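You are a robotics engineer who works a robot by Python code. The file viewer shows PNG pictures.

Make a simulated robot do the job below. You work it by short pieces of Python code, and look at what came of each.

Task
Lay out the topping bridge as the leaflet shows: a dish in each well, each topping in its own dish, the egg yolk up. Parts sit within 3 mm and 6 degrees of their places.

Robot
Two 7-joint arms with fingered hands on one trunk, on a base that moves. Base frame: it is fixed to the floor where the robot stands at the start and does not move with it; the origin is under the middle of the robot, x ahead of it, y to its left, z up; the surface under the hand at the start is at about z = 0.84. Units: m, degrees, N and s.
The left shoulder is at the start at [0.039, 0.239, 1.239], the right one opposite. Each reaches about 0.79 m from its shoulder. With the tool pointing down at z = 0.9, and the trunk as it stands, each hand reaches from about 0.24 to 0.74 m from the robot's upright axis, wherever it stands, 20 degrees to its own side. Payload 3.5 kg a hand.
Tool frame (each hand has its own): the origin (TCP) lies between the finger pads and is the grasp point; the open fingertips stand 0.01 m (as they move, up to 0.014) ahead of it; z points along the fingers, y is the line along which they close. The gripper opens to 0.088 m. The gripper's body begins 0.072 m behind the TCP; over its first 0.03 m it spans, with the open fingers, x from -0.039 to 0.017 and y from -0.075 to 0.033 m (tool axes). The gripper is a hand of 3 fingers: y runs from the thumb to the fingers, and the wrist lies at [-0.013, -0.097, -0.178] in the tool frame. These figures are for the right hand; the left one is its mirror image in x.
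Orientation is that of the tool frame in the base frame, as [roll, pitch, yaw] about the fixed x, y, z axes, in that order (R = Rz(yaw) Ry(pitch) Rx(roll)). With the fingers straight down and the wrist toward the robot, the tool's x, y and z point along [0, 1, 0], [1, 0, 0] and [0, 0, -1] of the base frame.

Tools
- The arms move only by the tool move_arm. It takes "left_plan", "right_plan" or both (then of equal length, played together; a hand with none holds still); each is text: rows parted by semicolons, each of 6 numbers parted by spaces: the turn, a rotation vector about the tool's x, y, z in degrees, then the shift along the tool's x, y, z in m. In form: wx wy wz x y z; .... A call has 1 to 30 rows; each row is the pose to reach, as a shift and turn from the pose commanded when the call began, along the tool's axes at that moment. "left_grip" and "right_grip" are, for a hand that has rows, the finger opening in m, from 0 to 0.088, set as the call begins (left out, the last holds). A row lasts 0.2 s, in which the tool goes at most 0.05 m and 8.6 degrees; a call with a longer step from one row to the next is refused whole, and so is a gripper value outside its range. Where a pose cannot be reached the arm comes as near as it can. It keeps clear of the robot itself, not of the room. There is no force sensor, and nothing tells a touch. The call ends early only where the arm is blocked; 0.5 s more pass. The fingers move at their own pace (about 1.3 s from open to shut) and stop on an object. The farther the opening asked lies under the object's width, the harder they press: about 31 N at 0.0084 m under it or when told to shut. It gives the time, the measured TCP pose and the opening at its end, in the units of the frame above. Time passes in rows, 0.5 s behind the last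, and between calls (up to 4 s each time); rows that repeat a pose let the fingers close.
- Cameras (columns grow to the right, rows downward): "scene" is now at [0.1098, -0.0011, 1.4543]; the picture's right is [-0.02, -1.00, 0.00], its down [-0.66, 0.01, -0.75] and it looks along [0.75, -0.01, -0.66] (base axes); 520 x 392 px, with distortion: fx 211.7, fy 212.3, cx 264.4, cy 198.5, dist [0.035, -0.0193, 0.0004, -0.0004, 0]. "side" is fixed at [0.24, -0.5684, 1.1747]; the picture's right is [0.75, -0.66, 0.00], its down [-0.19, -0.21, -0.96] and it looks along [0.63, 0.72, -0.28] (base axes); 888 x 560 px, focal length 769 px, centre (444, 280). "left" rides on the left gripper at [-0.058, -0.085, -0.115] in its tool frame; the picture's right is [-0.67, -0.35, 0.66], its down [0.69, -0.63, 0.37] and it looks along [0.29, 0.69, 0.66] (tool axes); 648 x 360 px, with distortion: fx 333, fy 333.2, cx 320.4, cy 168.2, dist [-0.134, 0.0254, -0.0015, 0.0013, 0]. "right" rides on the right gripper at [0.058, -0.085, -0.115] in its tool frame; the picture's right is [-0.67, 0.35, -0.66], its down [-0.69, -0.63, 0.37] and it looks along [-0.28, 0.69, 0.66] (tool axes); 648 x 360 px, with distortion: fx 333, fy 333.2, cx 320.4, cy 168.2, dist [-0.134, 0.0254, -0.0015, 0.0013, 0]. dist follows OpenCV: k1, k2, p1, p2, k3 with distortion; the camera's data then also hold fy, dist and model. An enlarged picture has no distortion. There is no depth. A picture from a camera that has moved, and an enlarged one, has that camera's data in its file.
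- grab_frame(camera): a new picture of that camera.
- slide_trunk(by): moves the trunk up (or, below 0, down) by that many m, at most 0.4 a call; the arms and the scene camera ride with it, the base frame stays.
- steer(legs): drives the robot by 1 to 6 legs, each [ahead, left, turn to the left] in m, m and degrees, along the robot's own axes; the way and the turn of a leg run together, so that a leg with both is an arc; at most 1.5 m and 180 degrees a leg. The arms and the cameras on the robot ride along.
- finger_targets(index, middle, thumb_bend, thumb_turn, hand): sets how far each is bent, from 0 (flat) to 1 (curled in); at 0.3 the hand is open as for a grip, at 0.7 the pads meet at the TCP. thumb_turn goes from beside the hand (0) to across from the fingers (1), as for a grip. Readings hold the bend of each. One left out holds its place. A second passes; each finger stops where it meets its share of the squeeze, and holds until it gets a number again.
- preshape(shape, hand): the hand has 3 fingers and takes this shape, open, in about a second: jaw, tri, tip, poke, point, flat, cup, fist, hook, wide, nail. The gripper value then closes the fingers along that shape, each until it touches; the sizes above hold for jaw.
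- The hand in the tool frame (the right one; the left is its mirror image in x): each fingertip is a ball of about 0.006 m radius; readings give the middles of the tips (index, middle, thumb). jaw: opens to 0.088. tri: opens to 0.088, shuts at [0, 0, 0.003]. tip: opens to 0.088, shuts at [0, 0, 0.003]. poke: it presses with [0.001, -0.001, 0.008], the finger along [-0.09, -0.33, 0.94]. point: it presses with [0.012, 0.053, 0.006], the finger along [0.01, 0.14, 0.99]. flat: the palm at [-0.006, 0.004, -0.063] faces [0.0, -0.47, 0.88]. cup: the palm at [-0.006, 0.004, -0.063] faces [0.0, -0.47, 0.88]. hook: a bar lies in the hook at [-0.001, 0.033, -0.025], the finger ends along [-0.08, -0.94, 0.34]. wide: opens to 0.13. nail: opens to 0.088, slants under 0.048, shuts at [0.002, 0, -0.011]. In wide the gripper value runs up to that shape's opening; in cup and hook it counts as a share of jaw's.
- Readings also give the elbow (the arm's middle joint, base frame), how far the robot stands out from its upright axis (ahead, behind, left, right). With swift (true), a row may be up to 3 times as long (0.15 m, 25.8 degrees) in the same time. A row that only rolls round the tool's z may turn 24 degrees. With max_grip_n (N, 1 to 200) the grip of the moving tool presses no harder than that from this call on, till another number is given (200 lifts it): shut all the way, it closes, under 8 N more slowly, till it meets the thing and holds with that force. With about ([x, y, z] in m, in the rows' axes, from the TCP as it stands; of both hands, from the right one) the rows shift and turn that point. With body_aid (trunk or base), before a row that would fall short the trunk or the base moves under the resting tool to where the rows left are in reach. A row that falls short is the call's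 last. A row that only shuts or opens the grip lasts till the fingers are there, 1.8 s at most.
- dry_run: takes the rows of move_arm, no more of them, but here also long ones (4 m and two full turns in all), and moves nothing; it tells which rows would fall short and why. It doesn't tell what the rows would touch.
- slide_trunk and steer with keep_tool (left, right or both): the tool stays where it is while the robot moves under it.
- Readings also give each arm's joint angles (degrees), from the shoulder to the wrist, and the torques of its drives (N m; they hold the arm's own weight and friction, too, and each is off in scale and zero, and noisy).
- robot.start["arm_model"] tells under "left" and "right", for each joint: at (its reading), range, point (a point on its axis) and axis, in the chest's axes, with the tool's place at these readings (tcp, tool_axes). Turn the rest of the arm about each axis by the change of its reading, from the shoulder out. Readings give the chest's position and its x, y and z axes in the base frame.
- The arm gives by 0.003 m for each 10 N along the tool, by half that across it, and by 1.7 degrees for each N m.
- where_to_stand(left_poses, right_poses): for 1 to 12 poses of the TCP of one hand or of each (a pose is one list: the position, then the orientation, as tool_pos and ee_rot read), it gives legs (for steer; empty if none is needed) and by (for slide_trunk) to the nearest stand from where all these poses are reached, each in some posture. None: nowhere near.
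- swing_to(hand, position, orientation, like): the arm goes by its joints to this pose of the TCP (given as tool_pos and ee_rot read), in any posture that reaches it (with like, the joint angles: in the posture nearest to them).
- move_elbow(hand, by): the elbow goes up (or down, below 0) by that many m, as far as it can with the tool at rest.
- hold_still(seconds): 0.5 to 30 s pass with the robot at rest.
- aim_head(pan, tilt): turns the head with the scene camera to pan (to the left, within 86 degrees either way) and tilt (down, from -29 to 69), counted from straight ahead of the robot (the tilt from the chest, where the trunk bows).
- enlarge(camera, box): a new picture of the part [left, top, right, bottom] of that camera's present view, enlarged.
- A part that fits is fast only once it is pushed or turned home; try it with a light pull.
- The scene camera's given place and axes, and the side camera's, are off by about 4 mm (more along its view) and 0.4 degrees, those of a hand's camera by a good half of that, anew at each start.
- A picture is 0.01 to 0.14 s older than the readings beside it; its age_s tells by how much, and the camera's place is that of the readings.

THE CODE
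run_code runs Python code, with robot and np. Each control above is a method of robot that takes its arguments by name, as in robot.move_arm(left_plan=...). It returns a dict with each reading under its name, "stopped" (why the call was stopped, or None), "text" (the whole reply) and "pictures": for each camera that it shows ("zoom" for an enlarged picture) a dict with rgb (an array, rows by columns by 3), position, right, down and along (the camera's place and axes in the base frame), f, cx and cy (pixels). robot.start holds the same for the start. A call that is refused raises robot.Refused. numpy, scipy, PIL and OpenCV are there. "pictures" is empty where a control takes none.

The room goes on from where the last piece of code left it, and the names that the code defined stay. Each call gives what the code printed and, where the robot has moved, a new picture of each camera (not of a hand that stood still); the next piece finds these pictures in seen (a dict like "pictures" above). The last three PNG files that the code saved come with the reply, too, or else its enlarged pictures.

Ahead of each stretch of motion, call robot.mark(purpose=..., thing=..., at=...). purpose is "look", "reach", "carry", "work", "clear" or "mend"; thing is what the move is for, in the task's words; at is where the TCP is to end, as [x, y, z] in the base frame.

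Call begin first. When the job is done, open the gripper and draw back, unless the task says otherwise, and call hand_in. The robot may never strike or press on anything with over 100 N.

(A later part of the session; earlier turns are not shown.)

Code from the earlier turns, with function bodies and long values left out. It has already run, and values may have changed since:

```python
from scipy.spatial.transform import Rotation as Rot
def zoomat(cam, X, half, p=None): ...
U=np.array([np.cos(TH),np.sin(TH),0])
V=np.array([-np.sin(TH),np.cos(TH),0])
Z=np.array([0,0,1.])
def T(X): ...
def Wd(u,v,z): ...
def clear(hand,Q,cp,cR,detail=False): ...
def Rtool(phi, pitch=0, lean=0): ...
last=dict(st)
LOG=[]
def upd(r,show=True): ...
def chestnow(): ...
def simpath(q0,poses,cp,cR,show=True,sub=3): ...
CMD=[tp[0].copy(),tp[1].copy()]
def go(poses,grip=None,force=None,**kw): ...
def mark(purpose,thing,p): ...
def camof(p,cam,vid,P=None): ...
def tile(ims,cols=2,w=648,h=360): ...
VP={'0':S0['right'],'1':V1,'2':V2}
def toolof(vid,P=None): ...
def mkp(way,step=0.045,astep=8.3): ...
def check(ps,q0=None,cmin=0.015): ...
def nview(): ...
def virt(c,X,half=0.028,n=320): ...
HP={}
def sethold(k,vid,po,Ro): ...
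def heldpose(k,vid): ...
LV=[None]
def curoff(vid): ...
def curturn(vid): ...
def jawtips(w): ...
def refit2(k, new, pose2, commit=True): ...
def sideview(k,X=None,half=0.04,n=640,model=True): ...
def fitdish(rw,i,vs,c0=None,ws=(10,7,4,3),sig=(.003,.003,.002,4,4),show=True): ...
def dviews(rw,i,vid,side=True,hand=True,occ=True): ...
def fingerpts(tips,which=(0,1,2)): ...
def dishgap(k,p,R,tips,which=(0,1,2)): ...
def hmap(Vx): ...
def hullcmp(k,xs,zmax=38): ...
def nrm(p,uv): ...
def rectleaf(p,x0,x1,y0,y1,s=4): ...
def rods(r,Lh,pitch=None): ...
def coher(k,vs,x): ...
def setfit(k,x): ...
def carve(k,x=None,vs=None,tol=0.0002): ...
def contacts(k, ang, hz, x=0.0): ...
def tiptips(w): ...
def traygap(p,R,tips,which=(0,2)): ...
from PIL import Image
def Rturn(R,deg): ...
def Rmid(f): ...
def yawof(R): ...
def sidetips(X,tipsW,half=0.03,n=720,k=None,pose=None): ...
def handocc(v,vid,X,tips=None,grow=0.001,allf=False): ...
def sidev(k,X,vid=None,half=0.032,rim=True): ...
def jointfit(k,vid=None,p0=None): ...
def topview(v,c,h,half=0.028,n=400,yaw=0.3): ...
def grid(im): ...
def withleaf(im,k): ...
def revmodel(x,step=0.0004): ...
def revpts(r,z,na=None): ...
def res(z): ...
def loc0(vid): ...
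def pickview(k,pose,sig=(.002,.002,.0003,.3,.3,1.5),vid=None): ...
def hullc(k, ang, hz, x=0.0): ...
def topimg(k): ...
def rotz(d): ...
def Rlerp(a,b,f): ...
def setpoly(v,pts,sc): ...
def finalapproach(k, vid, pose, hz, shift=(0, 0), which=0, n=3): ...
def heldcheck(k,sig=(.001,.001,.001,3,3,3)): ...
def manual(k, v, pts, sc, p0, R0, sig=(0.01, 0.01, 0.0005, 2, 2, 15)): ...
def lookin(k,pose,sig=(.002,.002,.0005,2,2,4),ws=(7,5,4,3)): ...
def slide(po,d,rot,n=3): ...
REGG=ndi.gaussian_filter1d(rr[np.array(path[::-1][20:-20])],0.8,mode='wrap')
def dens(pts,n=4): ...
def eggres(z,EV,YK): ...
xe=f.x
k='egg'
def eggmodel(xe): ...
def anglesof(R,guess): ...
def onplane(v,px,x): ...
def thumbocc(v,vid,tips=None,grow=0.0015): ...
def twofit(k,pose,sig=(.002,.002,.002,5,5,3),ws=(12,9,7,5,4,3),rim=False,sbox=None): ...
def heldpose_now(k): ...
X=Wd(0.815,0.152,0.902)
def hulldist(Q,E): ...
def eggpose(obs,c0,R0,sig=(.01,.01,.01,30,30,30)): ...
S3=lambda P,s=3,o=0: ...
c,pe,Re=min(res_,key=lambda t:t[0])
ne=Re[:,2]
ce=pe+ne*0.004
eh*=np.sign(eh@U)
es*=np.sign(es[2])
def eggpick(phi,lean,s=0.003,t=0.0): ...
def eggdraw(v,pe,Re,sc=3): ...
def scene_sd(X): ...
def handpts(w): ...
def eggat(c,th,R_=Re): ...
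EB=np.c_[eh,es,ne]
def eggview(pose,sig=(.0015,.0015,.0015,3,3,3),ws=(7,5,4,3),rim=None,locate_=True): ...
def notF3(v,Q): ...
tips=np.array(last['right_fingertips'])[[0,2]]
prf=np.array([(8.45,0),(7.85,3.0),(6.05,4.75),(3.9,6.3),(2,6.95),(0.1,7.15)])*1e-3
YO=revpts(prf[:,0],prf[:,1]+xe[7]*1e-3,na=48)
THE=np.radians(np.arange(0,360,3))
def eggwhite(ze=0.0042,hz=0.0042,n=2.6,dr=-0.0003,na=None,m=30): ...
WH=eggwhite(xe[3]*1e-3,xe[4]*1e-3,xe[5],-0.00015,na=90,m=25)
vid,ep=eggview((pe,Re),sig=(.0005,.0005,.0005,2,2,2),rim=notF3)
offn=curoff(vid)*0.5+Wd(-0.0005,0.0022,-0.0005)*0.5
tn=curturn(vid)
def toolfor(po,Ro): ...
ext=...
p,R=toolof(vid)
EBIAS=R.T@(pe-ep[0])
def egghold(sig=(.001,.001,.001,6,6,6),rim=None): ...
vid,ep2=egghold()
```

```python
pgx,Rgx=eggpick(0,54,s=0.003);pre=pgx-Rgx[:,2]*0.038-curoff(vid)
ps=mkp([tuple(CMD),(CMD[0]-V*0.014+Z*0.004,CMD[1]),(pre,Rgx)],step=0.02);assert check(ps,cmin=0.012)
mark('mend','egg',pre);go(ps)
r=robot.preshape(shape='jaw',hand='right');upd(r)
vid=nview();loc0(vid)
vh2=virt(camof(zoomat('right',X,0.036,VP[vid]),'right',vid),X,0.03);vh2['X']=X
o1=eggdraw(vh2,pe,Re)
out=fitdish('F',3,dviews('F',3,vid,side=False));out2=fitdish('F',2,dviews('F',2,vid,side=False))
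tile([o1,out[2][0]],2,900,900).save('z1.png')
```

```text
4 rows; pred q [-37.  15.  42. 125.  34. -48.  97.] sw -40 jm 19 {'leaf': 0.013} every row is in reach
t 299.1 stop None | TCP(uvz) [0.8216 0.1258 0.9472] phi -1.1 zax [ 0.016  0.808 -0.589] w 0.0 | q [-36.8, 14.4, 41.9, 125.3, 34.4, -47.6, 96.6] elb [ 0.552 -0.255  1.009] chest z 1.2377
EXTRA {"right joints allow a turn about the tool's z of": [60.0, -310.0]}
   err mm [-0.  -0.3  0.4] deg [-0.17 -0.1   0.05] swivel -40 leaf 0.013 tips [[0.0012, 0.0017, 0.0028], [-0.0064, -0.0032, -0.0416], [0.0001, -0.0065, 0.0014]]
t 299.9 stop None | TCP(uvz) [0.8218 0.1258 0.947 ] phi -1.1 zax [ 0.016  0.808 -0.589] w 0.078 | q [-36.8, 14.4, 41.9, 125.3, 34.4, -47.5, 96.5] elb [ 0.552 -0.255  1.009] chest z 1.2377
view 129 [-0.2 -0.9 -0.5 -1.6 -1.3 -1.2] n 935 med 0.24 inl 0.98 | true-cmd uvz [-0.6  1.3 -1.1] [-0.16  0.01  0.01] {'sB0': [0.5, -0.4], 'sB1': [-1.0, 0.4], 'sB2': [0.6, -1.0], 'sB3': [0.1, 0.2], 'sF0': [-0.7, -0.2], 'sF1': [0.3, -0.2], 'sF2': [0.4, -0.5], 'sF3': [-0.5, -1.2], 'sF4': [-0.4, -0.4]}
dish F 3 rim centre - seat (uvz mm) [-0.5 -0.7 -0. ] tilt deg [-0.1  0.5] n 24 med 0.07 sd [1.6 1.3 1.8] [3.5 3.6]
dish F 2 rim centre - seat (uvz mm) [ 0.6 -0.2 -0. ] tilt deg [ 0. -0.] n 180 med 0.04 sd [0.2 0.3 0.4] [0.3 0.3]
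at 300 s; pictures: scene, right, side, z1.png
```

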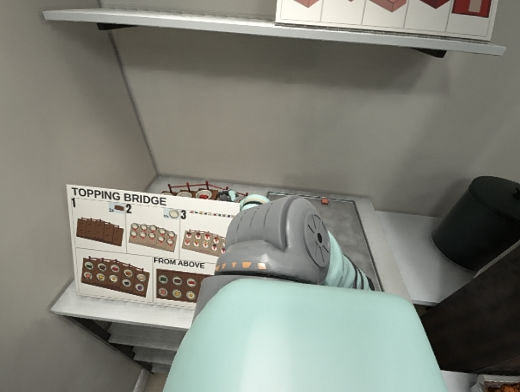

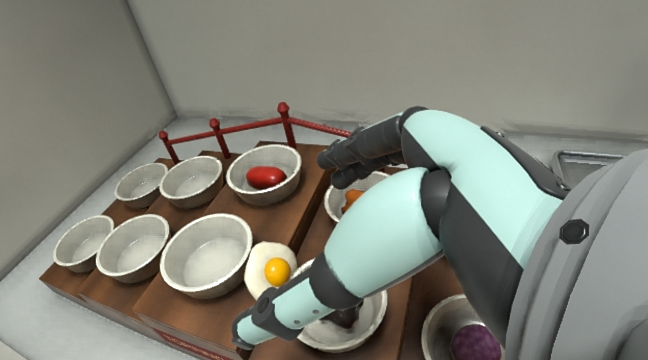

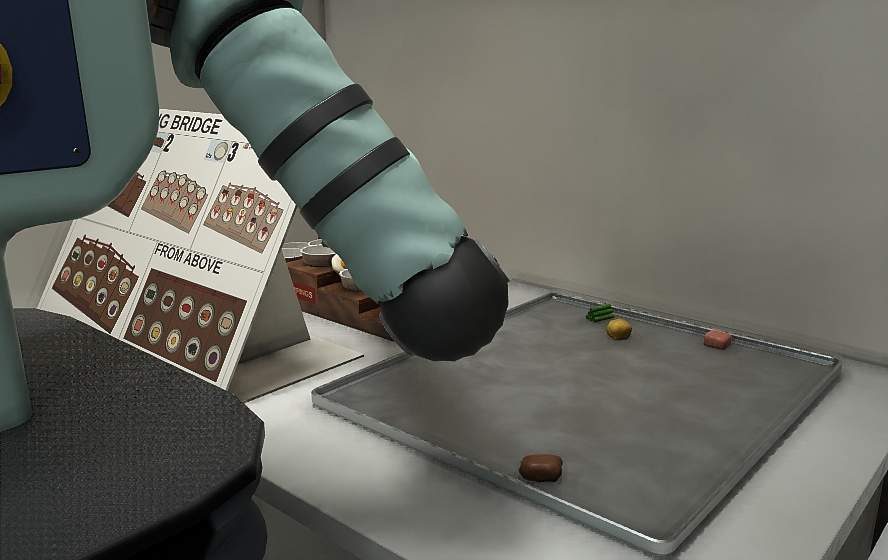

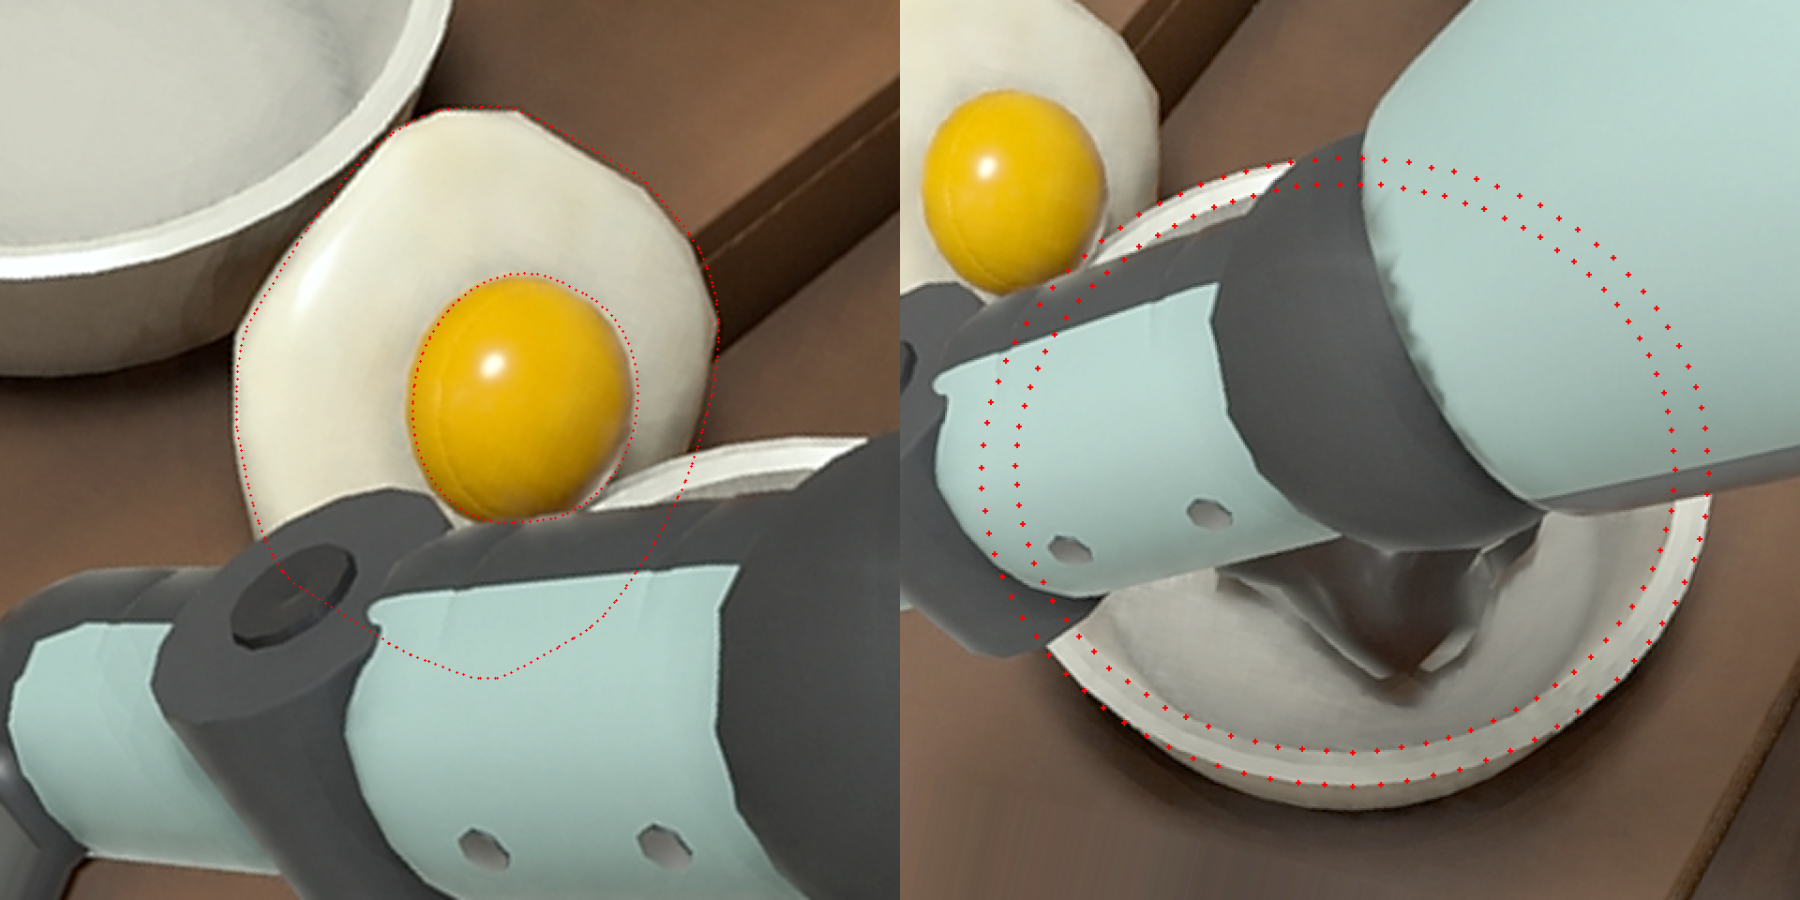

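```python
import inspect
print({k:v for k,v in last.items() if 'right' in k})
print('CMD',T(CMD[0]),anglesof(CMD[1],(0,0,54)))
print(T(ce),T(ne),T(eh),T(es))
r=robot.grab_frame(camera='right');Image.fromarray(r['pictures']['right']['rgb']).resize((1296,720),Image.LANCZOS).save('z1.png')
r=robot.grab_frame(camera='scene');Image.fromarray(r['pictures']['scene']['rgb']).resize((1040,784),Image.LANCZOS).save('z2.png')
r=robot.grab_frame(camera='side');Image.fromarray(r['pictures']['side']['rgb']).save('z3.png')
```

```text
{'right_tool_pos': [0.7963, 0.2389, 0.947], 'right_ee_rot': [179.9, -53.9, 97.0], 'right_width': 0.078, 'right_shape': 'jaw', 'right_bend': [0.34, 0.36, 0.33, 1.0], 'right_fingertips': [[0.0041, 0.0462, 0.0024], [-0.0096, 0.0439, 0.0046], [-0.0002, -0.0473, 0.0024]], 'right_joint angles': [-36.8, 14.4, 41.9, 125.3, 34.4, -47.5, 96.5], 'right_joint torques': [-3.54, 6.99, 4.22, 5.01, -0.05, 0.11, -0.04], 'right_elbow': [0.5822, -0.1757, 1.0086], "right joints allow a turn about the tool's z of": [60.0, -310.0]}
CMD [0.8216184  0.12609346 0.94675142] (np.float64(-0.9195048013748431), np.float64(1.341755981555908e-08), np.float64(54.0000001961672))
[0.82101368 0.15481095 0.90030795] [-0.01303997 -0.81247083  0.582856  ] [ 0.99987123 -0.0160477  -0.        ] [0.0093535  0.58278094 0.81257546]
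at 300 s; pictures: z1.png, z2.png, z3.png
```

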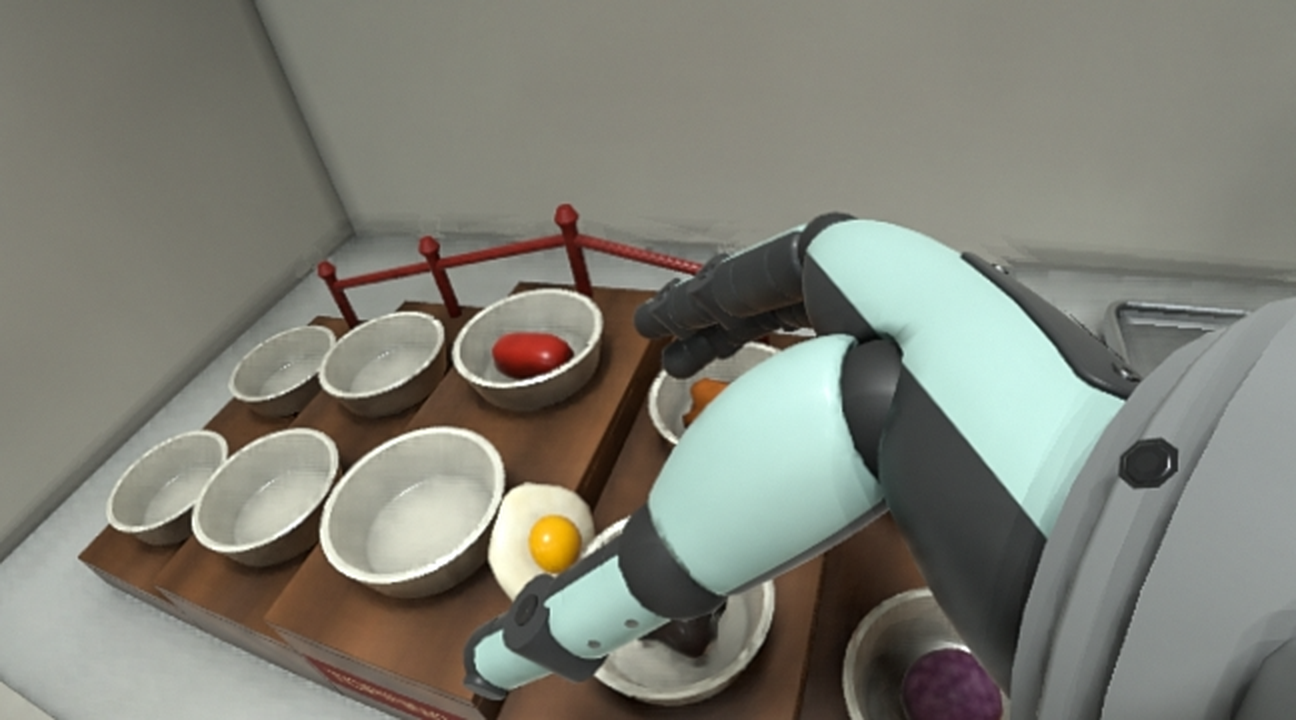

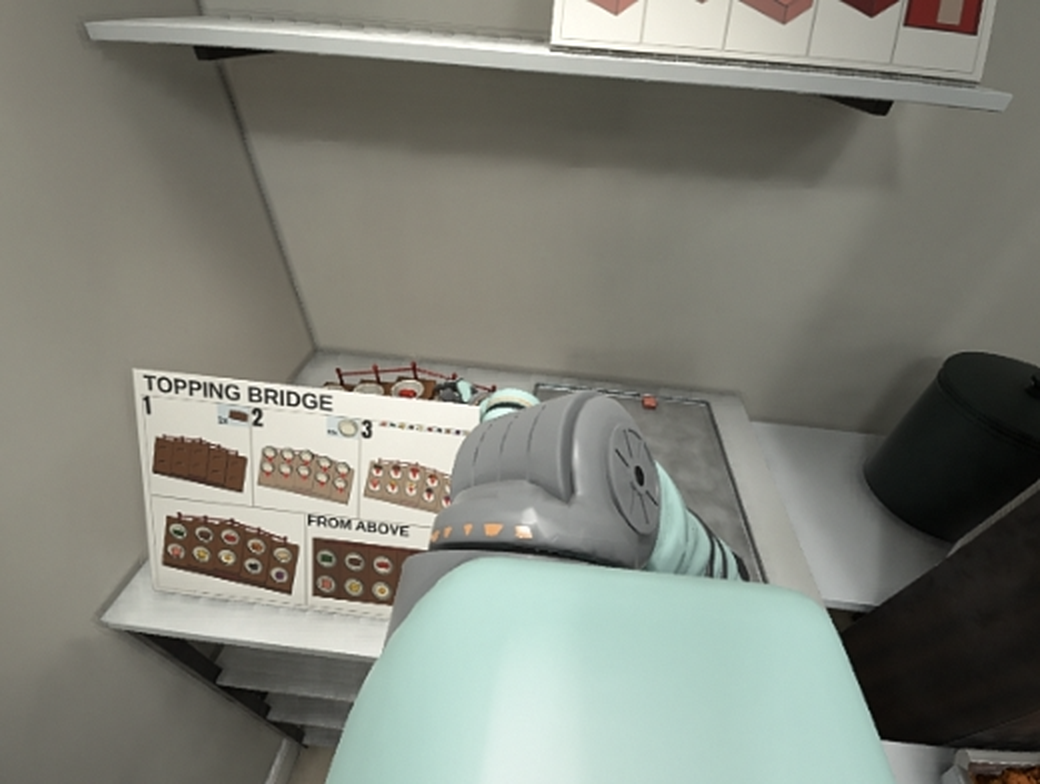

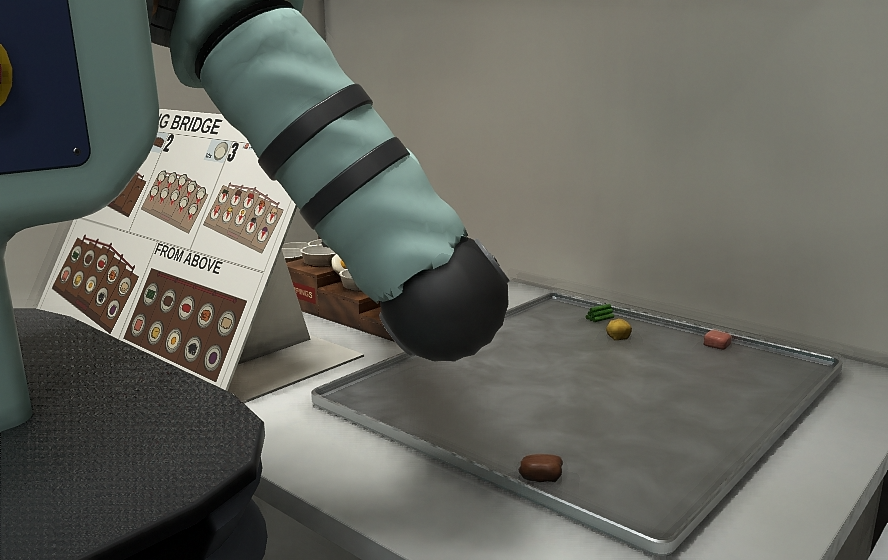

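```python
for l in LOG:
    if l.get('right_shape')=='jaw' and 0.034<l.get('right_width',0)<0.052: print(l['right_width'],l['right_fingertips'])
def cagepose(s0,t,rot,lean=54):
    R=Rtool(np.degrees(np.arctan2(eh@V,eh@U)),0,lean)@Rot.from_euler('z',rot,degrees=True).as_matrix()
    return ce+es*s0+ne*t-R@np.array([0,-0.0003,0.003]),R
def cagerep(p,R,ws=(0.046,0.038)):
    o=[]
    for w in ws:
        t=np.array(jawtips(w));F=fingerpts(t);o.append([list(scene_sd(p+F[j]@R.T).values()) for j in range(3)])
    return ((p+t@R.T-ce)@np.c_[eh,es,ne]*1e3).round(1).tolist(),o
for rot in (-6,-3,0,3,6):
    for s0 in (0.001,0.002,0.003):
        print(rot,s0,*cagerep(*cagepose(s0,0,rot)))
```

```text
0.0514 [[0.0058, 0.0288, 0.0046], [-0.0086, 0.0304, 0.0035], [-0.0008, -0.0341, 0.0023]]
0.0482 [[0.0052, 0.0276, 0.0031], [-0.0096, 0.0291, 0.003], [0.0003, -0.033, 0.0026]]
0.0489 [[0.0046, 0.0279, 0.0047], [-0.0096, 0.0291, 0.003], [-0.0002, -0.0331, 0.0025]]
0.0483 [[0.0043, 0.0295, 0.0025], [-0.0097, 0.0296, 0.0032], [0.0005, -0.033, 0.001]]
0.0487 [[0.0043, 0.0295, 0.0025], [-0.0085, 0.0289, 0.0028], [0.001, -0.0332, 0.0036]]
0.0472 [[0.0049, 0.0281, 0.0027], [-0.009, 0.0292, 0.0029], [-0.0004, -0.0321, 0.0025]]
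0.0469 [[0.0049, 0.0281, 0.0027], [-0.0102, 0.0286, 0.0037], [-0.0004, -0.0321, 0.0025]]
0.0469 [[0.0049, 0.0281, 0.0027], [-0.0102, 0.0286, 0.0037], [-0.0004, -0.0321, 0.0025]]
0.051 [[0.0053, 0.0306, 0.0027], [-0.0096, 0.03, 0.0042], [-0.0002, -0.0337, 0.0022]]
0.0483 [[0.0066, 0.0306, 0.0028], [-0.0094, 0.0294, 0.0038], [0.0, -0.0312, 0.0024]]
0.0468 [[0.0048, 0.0294, 0.0026], [-0.0098, 0.029, 0.0043], [0.0, -0.0312, 0.0024]]
0.0465 [[0.0052, 0.0289, 0.0037], [-0.0088, 0.0301, 0.0035], [-0.0007, -0.0321, 0.0025]]
0.0455 [[0.005, 0.0288, 0.003], [-0.0088, 0.0301, 0.0035], [-0.0003, -0.0301, 0.0017]]
0.0455 [[0.005, 0.0288, 0.003], [-0.0096, 0.0287, 0.0033], [-0.0003, -0.0301, 0.0017]]
0.0499 [[0.005, 0.03, 0.0029], [-0.0099, 0.03, 0.0033], [-0.0006, -0.0338, 0.0026]]
0.0497 [[0.005, 0.03, 0.0029], [-0.0099, 0.03, 0.0033], [-0.0006, -0.0338, 0.0026]]
0.0496 [[0.005, 0.03, 0.0029], [-0.0099, 0.03, 0.0033], [-0.0006, -0.0338, 0.0026]]
0.0496 [[0.005, 0.03, 0.0029], [-0.0099, 0.03, 0.0033], [-0.0006, -0.0338, 0.0026]]
0.048 [[0.0047, 0.0294, 0.003], [-0.0084, 0.0291, 0.0032], [0.0009, -0.0319, 0.003]]
0.048 [[0.0055, 0.0297, 0.0043], [-0.0085, 0.0292, 0.0036], [-0.0007, -0.0316, 0.0031]]
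0.0506 [[0.0052, 0.0308, 0.0042], [-0.0088, 0.031, 0.0028], [-0.0001, -0.031, 0.003]]
0.0509 [[0.0052, 0.0308, 0.0042], [-0.0088, 0.031, 0.0028], [0.0, -0.031, 0.0031]]
0.0492 [[0.0052, 0.0308, 0.0042], [-0.0095, 0.0301, 0.0039], [-0.0011, -0.0304, 0.0025]]
0.0492 [[0.0052, 0.0308, 0.0042], [-0.0095, 0.0301, 0.0039], [0.0003, -0.0302, 0.0022]]
0.0514 [[0.0058, 0.0315, 0.0025], [-0.009, 0.0315, 0.0026], [-0.0002, -0.0323, 0.0018]]
0.0498 [[0.0047, 0.0309, 0.0029], [-0.0092, 0.0312, 0.0031], [0.0009, -0.0311, 0.0029]]
0.0499 [[0.0047, 0.0309, 0.0029], [-0.0092, 0.0312, 0.0031], [0.0007, -0.0313, 0.0032]]
0.0486 [[0.0047, 0.0309, 0.0029], [-0.0092, 0.0312, 0.0031], [0.0001, -0.0309, 0.0026]]
0.0483 [[0.0047, 0.0309, 0.0029], [-0.0092, 0.0312, 0.0031], [0.0001, -0.0309, 0.0026]]
0.0497 [[0.0051, 0.032, 0.0024], [-0.0089, 0.031, 0.0027], [0.0001, -0.0312, 0.0024]]
0.0489 [[0.0059, 0.0311, 0.003], [-0.0107, 0.0304, 0.0027], [0.0004, -0.0295, 0.0033]]
0.0489 [[0.0059, 0.0311, 0.003], [-0.0099, 0.0303, 0.0034], [0.0004, -0.0295, 0.0033]]
0.0482 [[0.0054, 0.0304, 0.0038], [-0.0094, 0.0315, 0.0037], [-0.0006, -0.0291, 0.0024]]
0.0468 [[0.0054, 0.0304, 0.0038], [-0.0095, 0.0303, 0.0025], [-0.0007, -0.0287, 0.0018]]
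0.0468 [[0.0054, 0.0304, 0.0038], [-0.0095, 0.0303, 0.0025], [-0.0002, -0.0291, 0.0019]]
0.0514 [[0.0039, 0.0283, 0.0028], [-0.0088, 0.0306, 0.003], [-0.0003, -0.0346, 0.0028]]
0.05 [[0.0043, 0.029, 0.0034], [-0.0088, 0.0301, 0.0029], [0.0003, -0.0334, 0.0033]]
0.0495 [[0.0052, 0.0284, 0.0038], [-0.0088, 0.0301, 0.0029], [0.0003, -0.0334, 0.0033]]
0.0491 [[0.0052, 0.0273, 0.0029], [-0.008, 0.0292, 0.0026], [0.0003, -0.0334, 0.0033]]
0.0491 [[0.0052, 0.0273, 0.0029], [-0.008, 0.0292, 0.0026], [0.0003, -0.0334, 0.0033]]
0.0491 [[0.0052, 0.0273, 0.0029], [-0.0088, 0.0293, 0.003], [0.0003, -0.0334, 0.0033]]
0.0394 [[0.005, 0.0253, 0.0044], [-0.0093, 0.0263, 0.004], [-0.0005, -0.027, 0.0027]]
0.0394 [[0.005, 0.0253, 0.0044], [-0.0093, 0.0263, 0.004], [-0.0005, -0.027, 0.0027]]
0.0364 [[0.0053, 0.0247, 0.0028], [-0.0089, 0.0244, 0.0029], [0.0, -0.0246, 0.003]]
-6 0.001 [[24.8, 8.6, -0.0], [26.3, -5.3, 0.0], [-24.8, -1.6, 0.0]] [[[14.3, 20.1, 5.3], [24.2, 14.6, -3.0], [16.2, 6.0, -3.1]], [[12.1, 17.5, 4.9], [22.1, 11.6, -2.9], [14.1, 4.3, -3.3]]]
-6 0.002 [[24.8, 9.6, -0.0], [26.3, -4.3, 0.0], [-24.8, -0.6, 0.0]] [[[13.7, 20.9, 6.1], [23.5, 15.0, -3.0], [15.5, 6.8, -2.8]], [[11.4, 18.3, 5.7], [21.4, 12.1, -3.3], [13.4, 5.2, -2.6]]]
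-6 0.003 [[24.8, 10.6, -0.0], [26.3, -3.3, 0.0], [-24.8, 0.4, 0.0]] [[[13.1, 21.7, 6.9], [22.9, 15.5, -3.5], [14.8, 7.7, -2.7]], [[10.8, 19.2, 6.6], [20.7, 12.7, -3.3], [12.7, 6.1, -2.4]]]
-3 0.001 [[25.2, 7.3, -0.0], [25.9, -6.7, 0.0], [-24.9, -0.3, 0.0]] [[[15.5, 18.9, 3.8], [25.0, 13.6, -2.5], [15.2, 7.6, -2.9]], [[13.1, 16.3, 3.6], [22.8, 10.8, -2.4], [13.1, 5.7, -2.7]]]
-3 0.002 [[25.2, 8.3, -0.0], [25.9, -5.7, 0.0], [-24.9, 0.7, 0.0]] [[[14.9, 19.7, 4.6], [24.4, 14.0, -3.0], [14.5, 8.4, -2.1]], [[12.5, 17.2, 4.4], [22.2, 11.2, -3.0], [12.4, 6.6, -2.1]]]
-3 0.003 [[25.2, 9.3, -0.0], [25.9, -4.7, 0.0], [-24.9, 1.7, 0.0]] [[[14.3, 20.4, 5.4], [23.7, 14.5, -3.3], [13.8, 9.2, -1.5]], [[11.9, 18.0, 5.3], [21.5, 11.7, -3.2], [11.7, 7.5, -1.3]]]
0 0.001 [[25.5, 6.0, -0.0], [25.5, -8.0, 0.1], [-24.9, 1.0, 0.0]] [[[16.7, 17.6, 2.3], [25.8, 12.7, -1.5], [14.1, 9.1, -1.7]], [[14.2, 15.2, 2.3], [23.5, 10.0, -1.6], [12.2, 7.1, -1.7]]]
0 0.002 [[25.5, 7.0, -0.0], [25.5, -7.0, 0.1], [-24.9, 2.0, -0.0]] [[[16.1, 18.4, 3.1], [25.2, 13.1, -2.1], [13.4, 10.0, -0.8]], [[13.5, 16.0, 3.1], [22.9, 10.4, -2.2], [11.5, 8.0, -0.8]]]
0 0.003 [[25.5, 8.0, -0.0], [25.5, -6.0, 0.1], [-24.9, 3.0, -0.0]] [[[15.5, 19.2, 4.0], [24.5, 13.5, -2.7], [12.8, 10.8, -0.0]], [[12.9, 16.8, 4.0], [22.2, 10.8, -2.8], [10.8, 8.9, -0.0]]]
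3 0.001 [[25.7, 4.7, -0.0], [25.0, -9.3, 0.1], [-24.9, 2.3, -0.0]] [[[17.9, 16.4, 0.9], [26.5, 11.9, -0.6], [13.0, 10.7, -0.2]], [[15.2, 14.0, 1.0], [24.1, 9.3, -0.8], [11.2, 8.5, -0.4]]]
3 0.002 [[25.7, 5.7, -0.0], [25.0, -8.3, 0.1], [-24.9, 3.3, -0.0]] [[[17.2, 17.1, 1.7], [25.9, 12.2, -1.1], [12.3, 11.5, 0.6]], [[14.5, 14.8, 1.8], [23.5, 9.6, -1.3], [10.5, 9.4, 0.4]]]
3 0.003 [[25.7, 6.7, -0.0], [25.0, -7.3, 0.1], [-24.9, 4.3, -0.0]] [[[16.6, 17.8, 2.5], [25.2, 12.5, -1.7], [11.7, 12.4, 1.4]], [[13.9, 15.6, 2.7], [22.9, 9.9, -1.9], [9.8, 10.4, 1.3]]]
6 0.001 [[25.9, 3.3, -0.0], [24.4, -10.6, 0.1], [-24.8, 3.6, -0.0]] [[[19.0, 15.1, -0.6], [27.0, 11.2, 0.4], [11.9, 12.2, 1.3]], [[16.2, 12.8, -0.3], [24.6, 8.6, 0.1], [10.3, 9.9, 0.9]]]
6 0.002 [[25.9, 4.3, -0.0], [24.4, -9.6, 0.1], [-24.8, 4.6, -0.0]] [[[18.3, 15.8, 0.2], [26.4, 11.4, -0.2], [11.2, 13.0, 2.1]], [[15.5, 13.6, 0.5], [23.9, 8.8, -0.5], [9.6, 10.9, 1.7]]]
6 0.003 [[25.9, 5.3, -0.0], [24.4, -8.6, 0.1], [-24.8, 5.6, -0.0]] [[[17.7, 16.5, 1.0], [25.8, 11.6, -0.8], [10.5, 13.9, 2.9]], [[14.9, 14.4, 1.3], [23.3, 9.1, -1.1], [8.9, 11.8, 2.5]]]
at 300 s; pictures: none, as the robot has not moved
```

```python
pg,Rg=cagepose(0.0014,0.0,5)
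print(cagerep(pg,Rg))
Fw=(pg+fingerpts(np.array(jawtips(0.035))).reshape(-1,3)@Rg.T)
Ew=pe+np.r_[WH,YO]@Re.T
print('rest egg',scene_sd(Ew))
def moved(X,dv,dz,th): return ce+V*dv+Z*dz+(X-ce)@Rot.from_rotvec(eh*np.radians(th-54.3)).as_matrix().T
for dz in (1,2,3,4,6,8,10,12,15,18,21,24):
    o=[]
    for th in (50,54.3,58,62,66):
        best=None
        for dv in np.arange(-3,8.1,0.5):
            a=scene_sd(moved(Ew[::2],dv*1e-3,dz*1e-3,th));f=scene_sd(moved(Fw[::3],dv*1e-3,dz*1e-3,th))
            m=min(a['F2'],a['F3'],a['step'],f['step']+0.7)
            if best is None or m>best[0]: best=(m,dv,a['F2'],a['F3'],a['step'],f['step'])
        o.append('th%d dv%.1f [%.1f %.1f %.1f f%.1f]'%((th,)+best[1:]))
    print(dz,' | '.join(o))
```

```text
([[25.8, 4.2, -0.0], [24.6, -9.8, 0.1], [-24.8, 3.6, -0.0]], [[[18.3, 15.8, 0.2], [26.6, 11.5, -0.2], [12.0, 12.0, 1.1]], [[15.6, 13.5, 0.5], [24.2, 8.9, -0.5], [10.3, 9.8, 0.8]]])
rest egg {'F2': -0.5, 'F3': -0.4, 'step': -0.1}
1 th50 dv-3.0 [1.5 -1.3 2.9 f1.2] | th54 dv0.0 [-0.5 -0.6 0.4 f-0.6] | th58 dv-0.5 [0.9 -0.2 0.6 f-0.8] | th62 dv-1.5 [2.8 -0.1 1.3 f-0.5] | th66 dv-2.5 [4.8 -0.3 1.9 f-0.2]
2 th50 dv-0.5 [-0.9 -1.3 1.6 f0.8] | th54 dv0.5 [-0.8 -0.4 0.6 f-1.1] | th58 dv-0.5 [1.0 -0.4 1.1 f-0.8] | th62 dv-1.0 [2.5 0.1 1.3 f-1.0] | th66 dv-2.0 [4.4 0.1 1.9 f-0.7]
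3 th50 dv-2.5 [1.2 -1.3 3.8 f2.8] | th54 dv0.5 [-0.6 -0.7 1.1 f-1.1] | th58 dv0.0 [0.7 -0.2 1.2 f-1.3] | th62 dv-1.0 [2.7 -0.1 1.7 f-1.0] | th66 dv-2.0 [4.6 -0.2 2.3 f-0.7]
4 th50 dv-1.5 [0.6 -1.3 3.7 f1.8] | th54 dv0.5 [-0.2 -0.9 1.7 f-1.1] | th58 dv0.0 [1.1 -0.4 1.8 f-1.3] | th62 dv-1.0 [2.9 -0.4 2.2 f-1.0] | th66 dv-2.0 [4.8 -0.4 2.7 f-0.7]
6 th50 dv2.5 [-1.2 -0.6 2.1 f-1.8] | th54 dv1.0 [0.1 -0.9 2.6 f-1.2] | th58 dv0.5 [1.3 -0.5 2.5 f-1.5] | th62 dv-0.5 [3.0 -0.4 2.8 f-1.3] | th66 dv-1.5 [4.8 -0.4 3.1 f-1.1]
8 th50 dv2.5 [-1.1 -1.1 3.4 f-1.0] | th54 dv2.5 [-0.4 0.0 2.7 f-1.1] | th58 dv1.5 [1.2 0.0 2.8 f-1.0] | th62 dv0.5 [2.8 0.1 3.0 f-1.0] | th66 dv-0.5 [4.4 0.1 3.2 f-1.0]
10 th50 dv3.0 [-0.3 -0.5 4.4 f-0.2] | th54 dv3.0 [0.3 0.3 3.6 f-0.4] | th58 dv2.0 [1.7 0.2 3.6 f-0.4] | th62 dv1.0 [3.1 0.2 3.6 f-0.4] | th66 dv0.0 [4.6 0.3 3.7 f-0.5]
12 th50 dv3.0 [0.8 0.6 5.9 f1.3] | th54 dv3.0 [1.4 0.9 4.9 f1.0] | th58 dv3.0 [1.7 1.4 4.1 f0.6] | th62 dv2.0 [3.1 1.4 4.0 f0.6] | th66 dv1.0 [4.4 1.3 3.9 f0.6]
15 th50 dv-3.0 [7.4 2.9 12.2 f7.3] | th54 dv3.0 [3.0 3.0 7.1 f3.7] | th58 dv3.0 [3.3 3.1 6.2 f3.6] | th62 dv3.0 [3.6 3.5 5.1 f3.5] | th66 dv3.0 [3.8 4.1 4.1 f3.5]
18 th50 dv-3.0 [9.2 5.7 14.4 f9.5] | th54 dv2.0 [5.6 5.1 10.0 f6.9] | th58 dv2.5 [5.3 5.2 8.7 f6.6] | th62 dv2.5 [5.4 5.3 7.6 f6.5] | th66 dv2.5 [5.4 5.5 6.6 f6.5]
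21 th50 dv-3.0 [11.1 8.6 16.6 f12.1] | th54 dv1.0 [8.1 7.7 12.9 f10.0] | th58 dv1.5 [7.7 7.5 11.7 f9.6] | th62 dv1.5 [7.7 7.3 10.6 f9.5] | th66 dv1.5 [7.6 7.4 9.6 f9.5]
24 th50 dv-3.0 [13.0 11.6 18.9 f14.7] | th54 dv-3.0 [13.1 10.6 17.8 f14.2] | th58 dv0.5 [10.2 10.1 14.7 f12.8] | th62 dv0.5 [10.0 9.8 13.7 f12.6] | th66 dv0.5 [9.7 9.7 12.6 f12.5]
at 300 s; pictures: none, as the robot has not moved
```

```python
cp,cR=chestnow()
offn=np.array(Wd(0,0,0))*0+U*(-0.0006)+V*0.0018+Z*(-0.0008)
print('last off',T(curoff('129'))*1e3)
pa=pg+ne*0.011-offn
ps=mkp([(CMD[0],CMD[1]),(pg+ne*0.026+es*0.006-offn,Rg),(pa,Rg)],step=0.02)
print(len(ps))
qq=simpath(last['right_joint angles'],ps,cp,cR,show=False);D=clear('right',qq,cp,cR,True);print((D['leaf']*1e3).round(0),qq[-1].round(0))
for p_,R_ in ps:
    print([min(scene_sd(p_+offn+fingerpts(np.array(jawtips(w))).reshape(-1,3)@R_.T).values()) for w in (0.047,0.06,0.078)])
```

```text
last off [-0.6168057   1.32742258 -1.06303919]
4
[14. 16. 19. 22.] [-31.  12.  40. 120.  31. -49.  98.]
[25.3, 27.2, 31.4]
[12.4, 15.3, 21.1]
[5.9, 10.6, 14.2]
[6.1, 8.2, 8.0]
at 300 s; pictures: none, as the robot has not moved
```

```python
offn=U*(-0.0006)+V*0.0014+Z*(-0.0009)
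pa=pg+ne*0.011-offn
ps=mkp([(CMD[0],CMD[1]),(pg+ne*0.026+es*0.006-offn,Rg),(pa,Rg)],step=0.012)
mark('reach','egg',pg)
go(ps,grip=0.048)
vid,pose=eggview((pe,Re),rim=notF3)
p,R=toolof(vid);print('true-cmd',(T(curoff(vid))*1e3).round(1),Rot.from_matrix(CMD[1].T@R).as_rotvec(degrees=True).round(2))
print('tips rel ce',((p+np.array(last['right_fingertips'])@R.T-ce)@np.c_[eh,es,ne]*1e3).round(1).tolist())
print('egg rel ce',((pose[0]+pose[1][:,2]*0.004-ce)@np.c_[eh,es,ne]*1e3).round(1),'EBIAS in egg axes',((R@EBIAS)@np.c_[eh,es,ne]*1e3).round(1))
```

```text
t 301.7 stop None | TCP(uvz) [0.8219 0.1443 0.9093] phi -3.8 zax [ 0.01   0.807 -0.59 ] w 0.0485 | q [-31.2, 12.1, 40.2, 120.1, 31.4, -49.2, 97.9] elb [ 0.546 -0.226  0.987] chest z 1.2377
EXTRA {"right joints allow a turn about the tool's z of": [70.0, -310.0]}
   err mm [ 0.1  1.5 -1.2] deg [ 0.15 -0.2   0.03] swivel -46 leaf 0.021 tips [[0.0055, 0.0301, 0.0044], [-0.0092, 0.0313, 0.0031], [-0.0007, -0.0297, 0.003]]
view 130 [-0.9 -0.  -1.1 -1.6 -2.6  0.4] n 852 med 0.21 inl 0.97 | true-cmd uvz [-0.7  1.9 -1.4] [ 0.17 -0.29 -0.02] {'sB0': [0.5, -0.4], 'sB1': [-0.9, 0.4], 'sB2': [0.6, -1.0], 'sF0': [-0.7, -0.3], 'sF1': [0.3, -0.2], 'sF2': [0.4, -0.5], 'sF3': [-0.5, -1.2]}
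egg centre [0.8226 0.1568 0.8976] normal [-0.044 -0.83   0.556] cost 16.5 tips (along,across,t) [[28.8, 8.0, 10.9], [-30.9, 1.9, 14.4]]
true-cmd [-0.7  1.9 -1.4] [ 0.17 -0.29 -0.02]
tips rel ce [[30.6, 4.1, 8.8], [30.5, -10.6, 10.2], [-29.5, 3.1, 10.4]]
egg rel ce [ 1.5 -1.  -3.3] EBIAS in egg axes [-0.   0.2  1.4]
at 302 s; pictures: scene, right, side, z1.png
```

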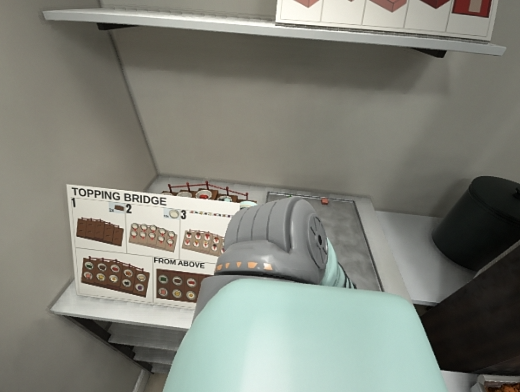

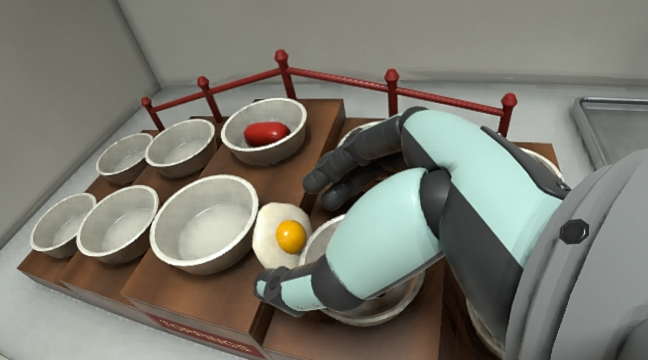

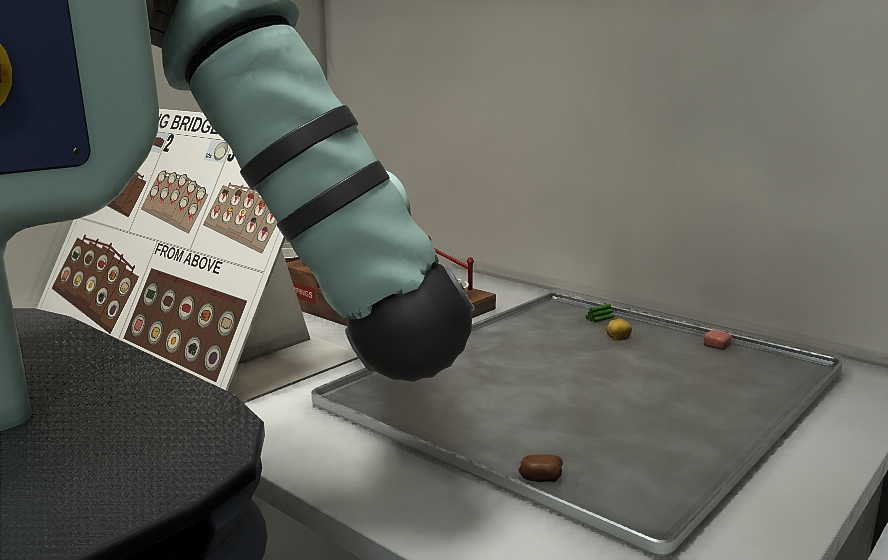

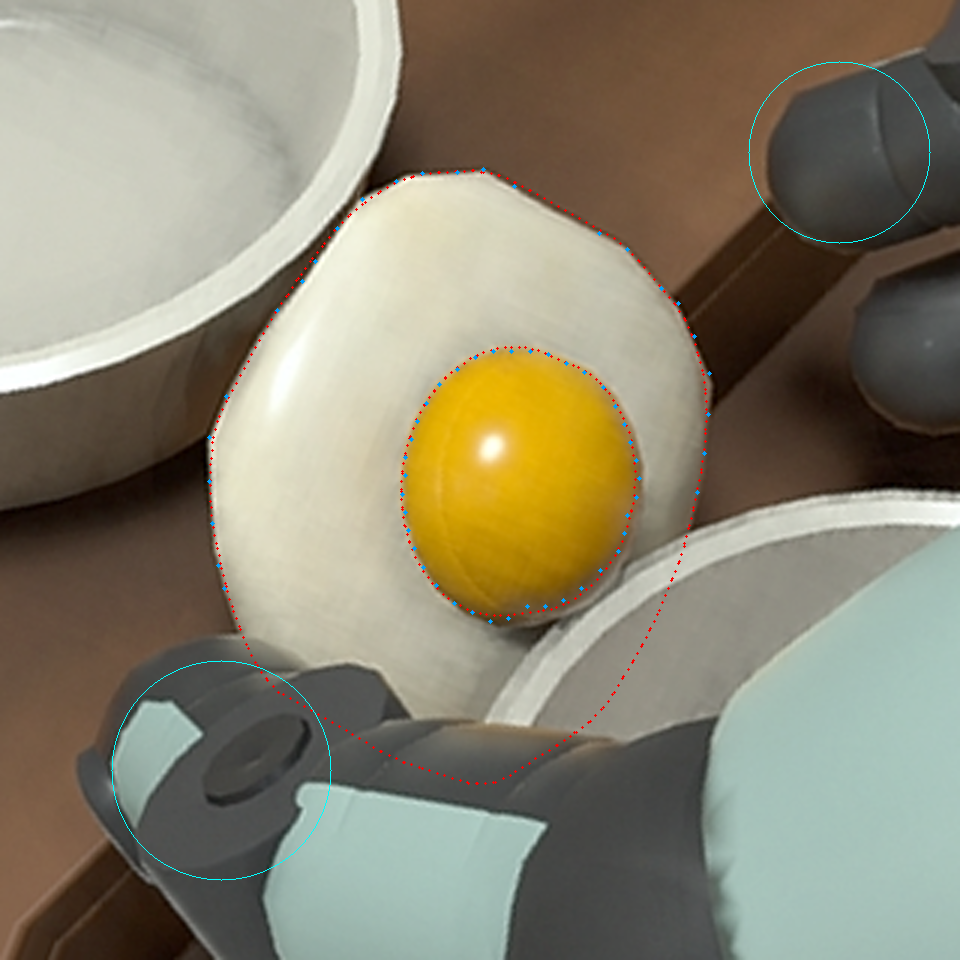

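```python
p1=CMD[0]-ne*0.0103-eh*0.0007+es*0.0004
go([(CMD[0]+(p1-CMD[0])*f,Rg) for f in (0.45,0.8,1.0)])
vid,pose=eggview((pe,Re),rim=notF3)
p,R=toolof(vid);print('true-cmd',(T(curoff(vid))*1e3).round(1),Rot.from_matrix(CMD[1].T@R).as_rotvec(degrees=True).round(2))
print('tips rel ce',((p+np.array(last['right_fingertips'])@R.T-ce)@np.c_[eh,es,ne]*1e3).round(1).tolist())
print('nominal',((p+np.array(jawtips(0.048))@R.T-ce)@np.c_[eh,es,ne]*1e3).round(1).tolist())
d=pose[0]+pose[1][:,2]*0.004-ce;ray=ce-LV[0]['position'];ray/=np.linalg.norm(ray)
print('egg rel ce',(d@np.c_[eh,es,ne]*1e3).round(1),'across ray',((d-ray*(d@ray))@np.c_[eh,es,ne]*1e3).round(1))
```

```text
t 302.5 stop None | TCP(uvz) [0.8201 0.1524 0.9048] phi -3.8 zax [ 0.01   0.807 -0.59 ] w 0.0486 | q [-29.5, 11.7, 39.7, 119.1, 30.0, -49.3, 97.8] elb [ 0.543 -0.221  0.987] chest z 1.2377
EXTRA {"right joints allow a turn about the tool's z of": [70.0, -310.0]}
   err mm [-1.1  1.  -0. ] deg [ 0.15 -0.2   0.03] swivel -48 leaf 0.017 tips [[0.0055, 0.0301, 0.0044], [-0.0089, 0.0299, 0.003], [-0.0007, -0.0297, 0.003]]
view 131 [-0.6 -0.7 -0.4 -1.  -0.6 -1.4] n 815 med 0.21 inl 0.97 | true-cmd uvz [-1.4  1.6 -0.8] [ 0.15 -0.29  0.01] {'sB0': [0.5, -0.4], 'sB1': [-0.9, 0.4], 'sB2': [0.6, -1.0], 'sF0': [-0.8, -0.3], 'sF1': [0.3, -0.2], 'sF2': [0.4, -0.5], 'sF3': [-0.5, -1.2]}
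egg centre [0.8227 0.1566 0.8976] normal [-0.041 -0.825  0.563] cost 17.2 tips (along,across,t) [[27.0, 8.3, 1.2], [-32.7, 2.2, 4.5]]
true-cmd [-1.4  1.6 -0.8] [ 0.15 -0.29  0.01]
tips rel ce [[29.2, 4.7, -0.9], [27.8, -9.6, 0.6], [-30.9, 3.8, 0.7]]
nominal [[29.3, 4.2, 0.5], [28.1, -9.7, 0.6], [-31.3, 4.5, 0.7]]
egg rel ce [ 1.6 -1.2 -3. ] across ray [-0.2  0.3 -0.3]
at 303 s; pictures: scene, right, side, z1.png
```

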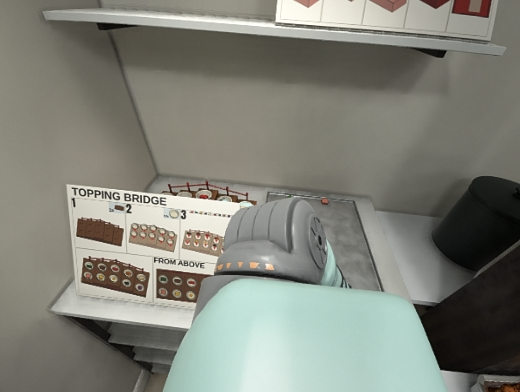

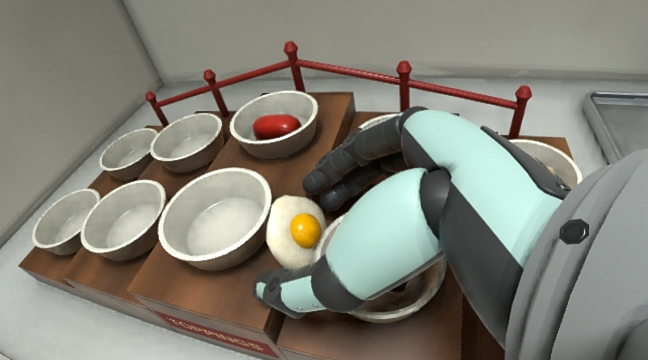

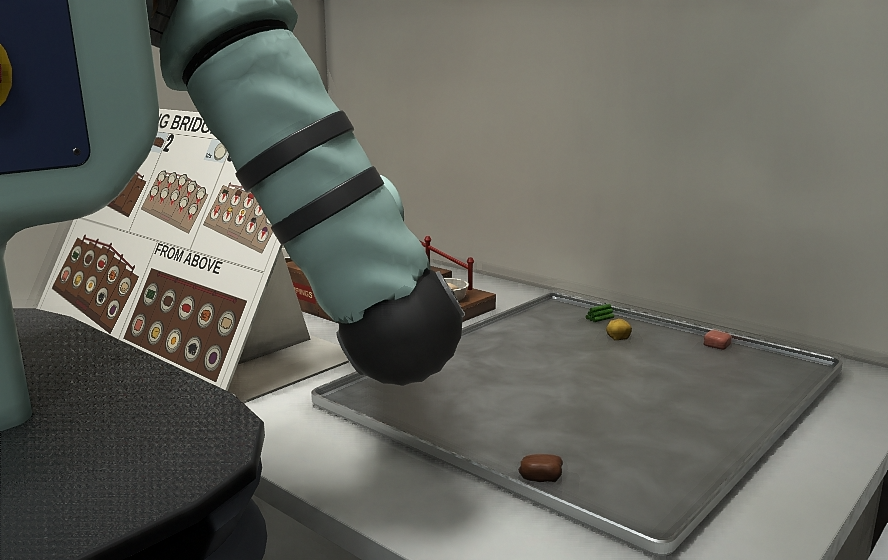

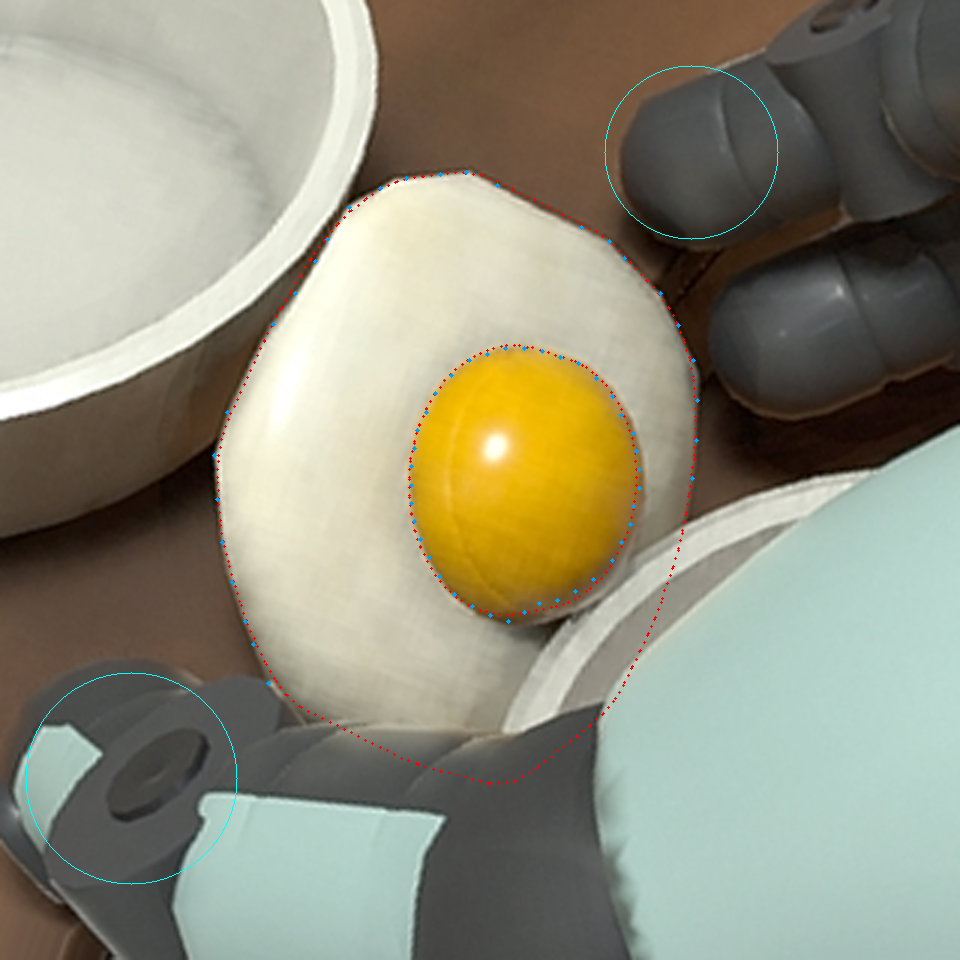

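```python
p2=CMD[0]-ne*0.0009+eh*0.0008
go([(p2,Rg)]*5,grip=0.0,force=3.5)
print(last['right_bend'])
vid,pose=eggview((pe,Re),rim=notF3)
p,R=toolof(vid);print('true-cmd',(T(curoff(vid))*1e3).round(1),Rot.from_matrix(CMD[1].T@R).as_rotvec(degrees=True).round(2))
print('tips rel ce',((p+np.array(last['right_fingertips'])@R.T-ce)@np.c_[eh,es,ne]*1e3).round(1).tolist())
d=pose[0]+pose[1][:,2]*0.004-ce;ray=ce-LV[0]['position'];ray/=np.linalg.norm(ray)
print('egg rel ce',(d@np.c_[eh,es,ne]*1e3).round(1),'across ray',((d-ray*(d@ray))@np.c_[eh,es,ne]*1e3).round(1))
```

```text
t 304.0 stop None | TCP(uvz) [0.8229 0.1526 0.9056] phi -3.8 zax [ 0.01   0.807 -0.59 ] w 0.0319 | q [-29.4, 11.9, 39.7, 118.8, 30.1, -49.2, 97.8] elb [ 0.547 -0.214  0.984] chest z 1.2377
EXTRA {"right joints allow a turn about the tool's z of": [70.0, -310.0]}
   err mm [0.9 0.4 1.3] deg [ 0.15 -0.2   0.03] swivel -48 leaf 0.018 tips [[0.0055, 0.0204, 0.0031], [-0.0103, 0.0217, 0.0028], [0.0007, -0.0239, 0.003]]
[0.57, 0.56, 0.55, 1.0]
view 132 [-1.2  0.4 -0.4 -1.3 -0.1 -1. ] n 820 med 0.21 inl 0.98 | true-cmd uvz [-0.9  1.5 -0.5] [ 0.2  -0.27 -0.  ] {'sB0': [0.5, -0.4], 'sB1': [-0.9, 0.4], 'sB2': [0.6, -1.0], 'sF0': [-0.8, -0.2], 'sF1': [0.3, -0.2], 'sF2': [0.5, -0.5], 'sF3': [-0.4, -1.3]}
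egg centre [0.8213 0.1563 0.8978] normal [-0.041 -0.823  0.567] cost 16.5 tips (along,across,t) [[19.9, 8.8, 1.7], [-24.4, 4.0, 3.3]]
true-cmd [-0.9  1.5 -0.5] [ 0.2  -0.27 -0.  ]
tips rel ce [[20.8, 5.8, -0.2], [20.8, -10.0, 0.2], [-23.7, 4.9, 0.0]]
egg rel ce [ 0.3 -1.2 -2.7] across ray [-1.  -0.  -0.7]
at 304 s; pictures: scene, right, side, z1.png
```

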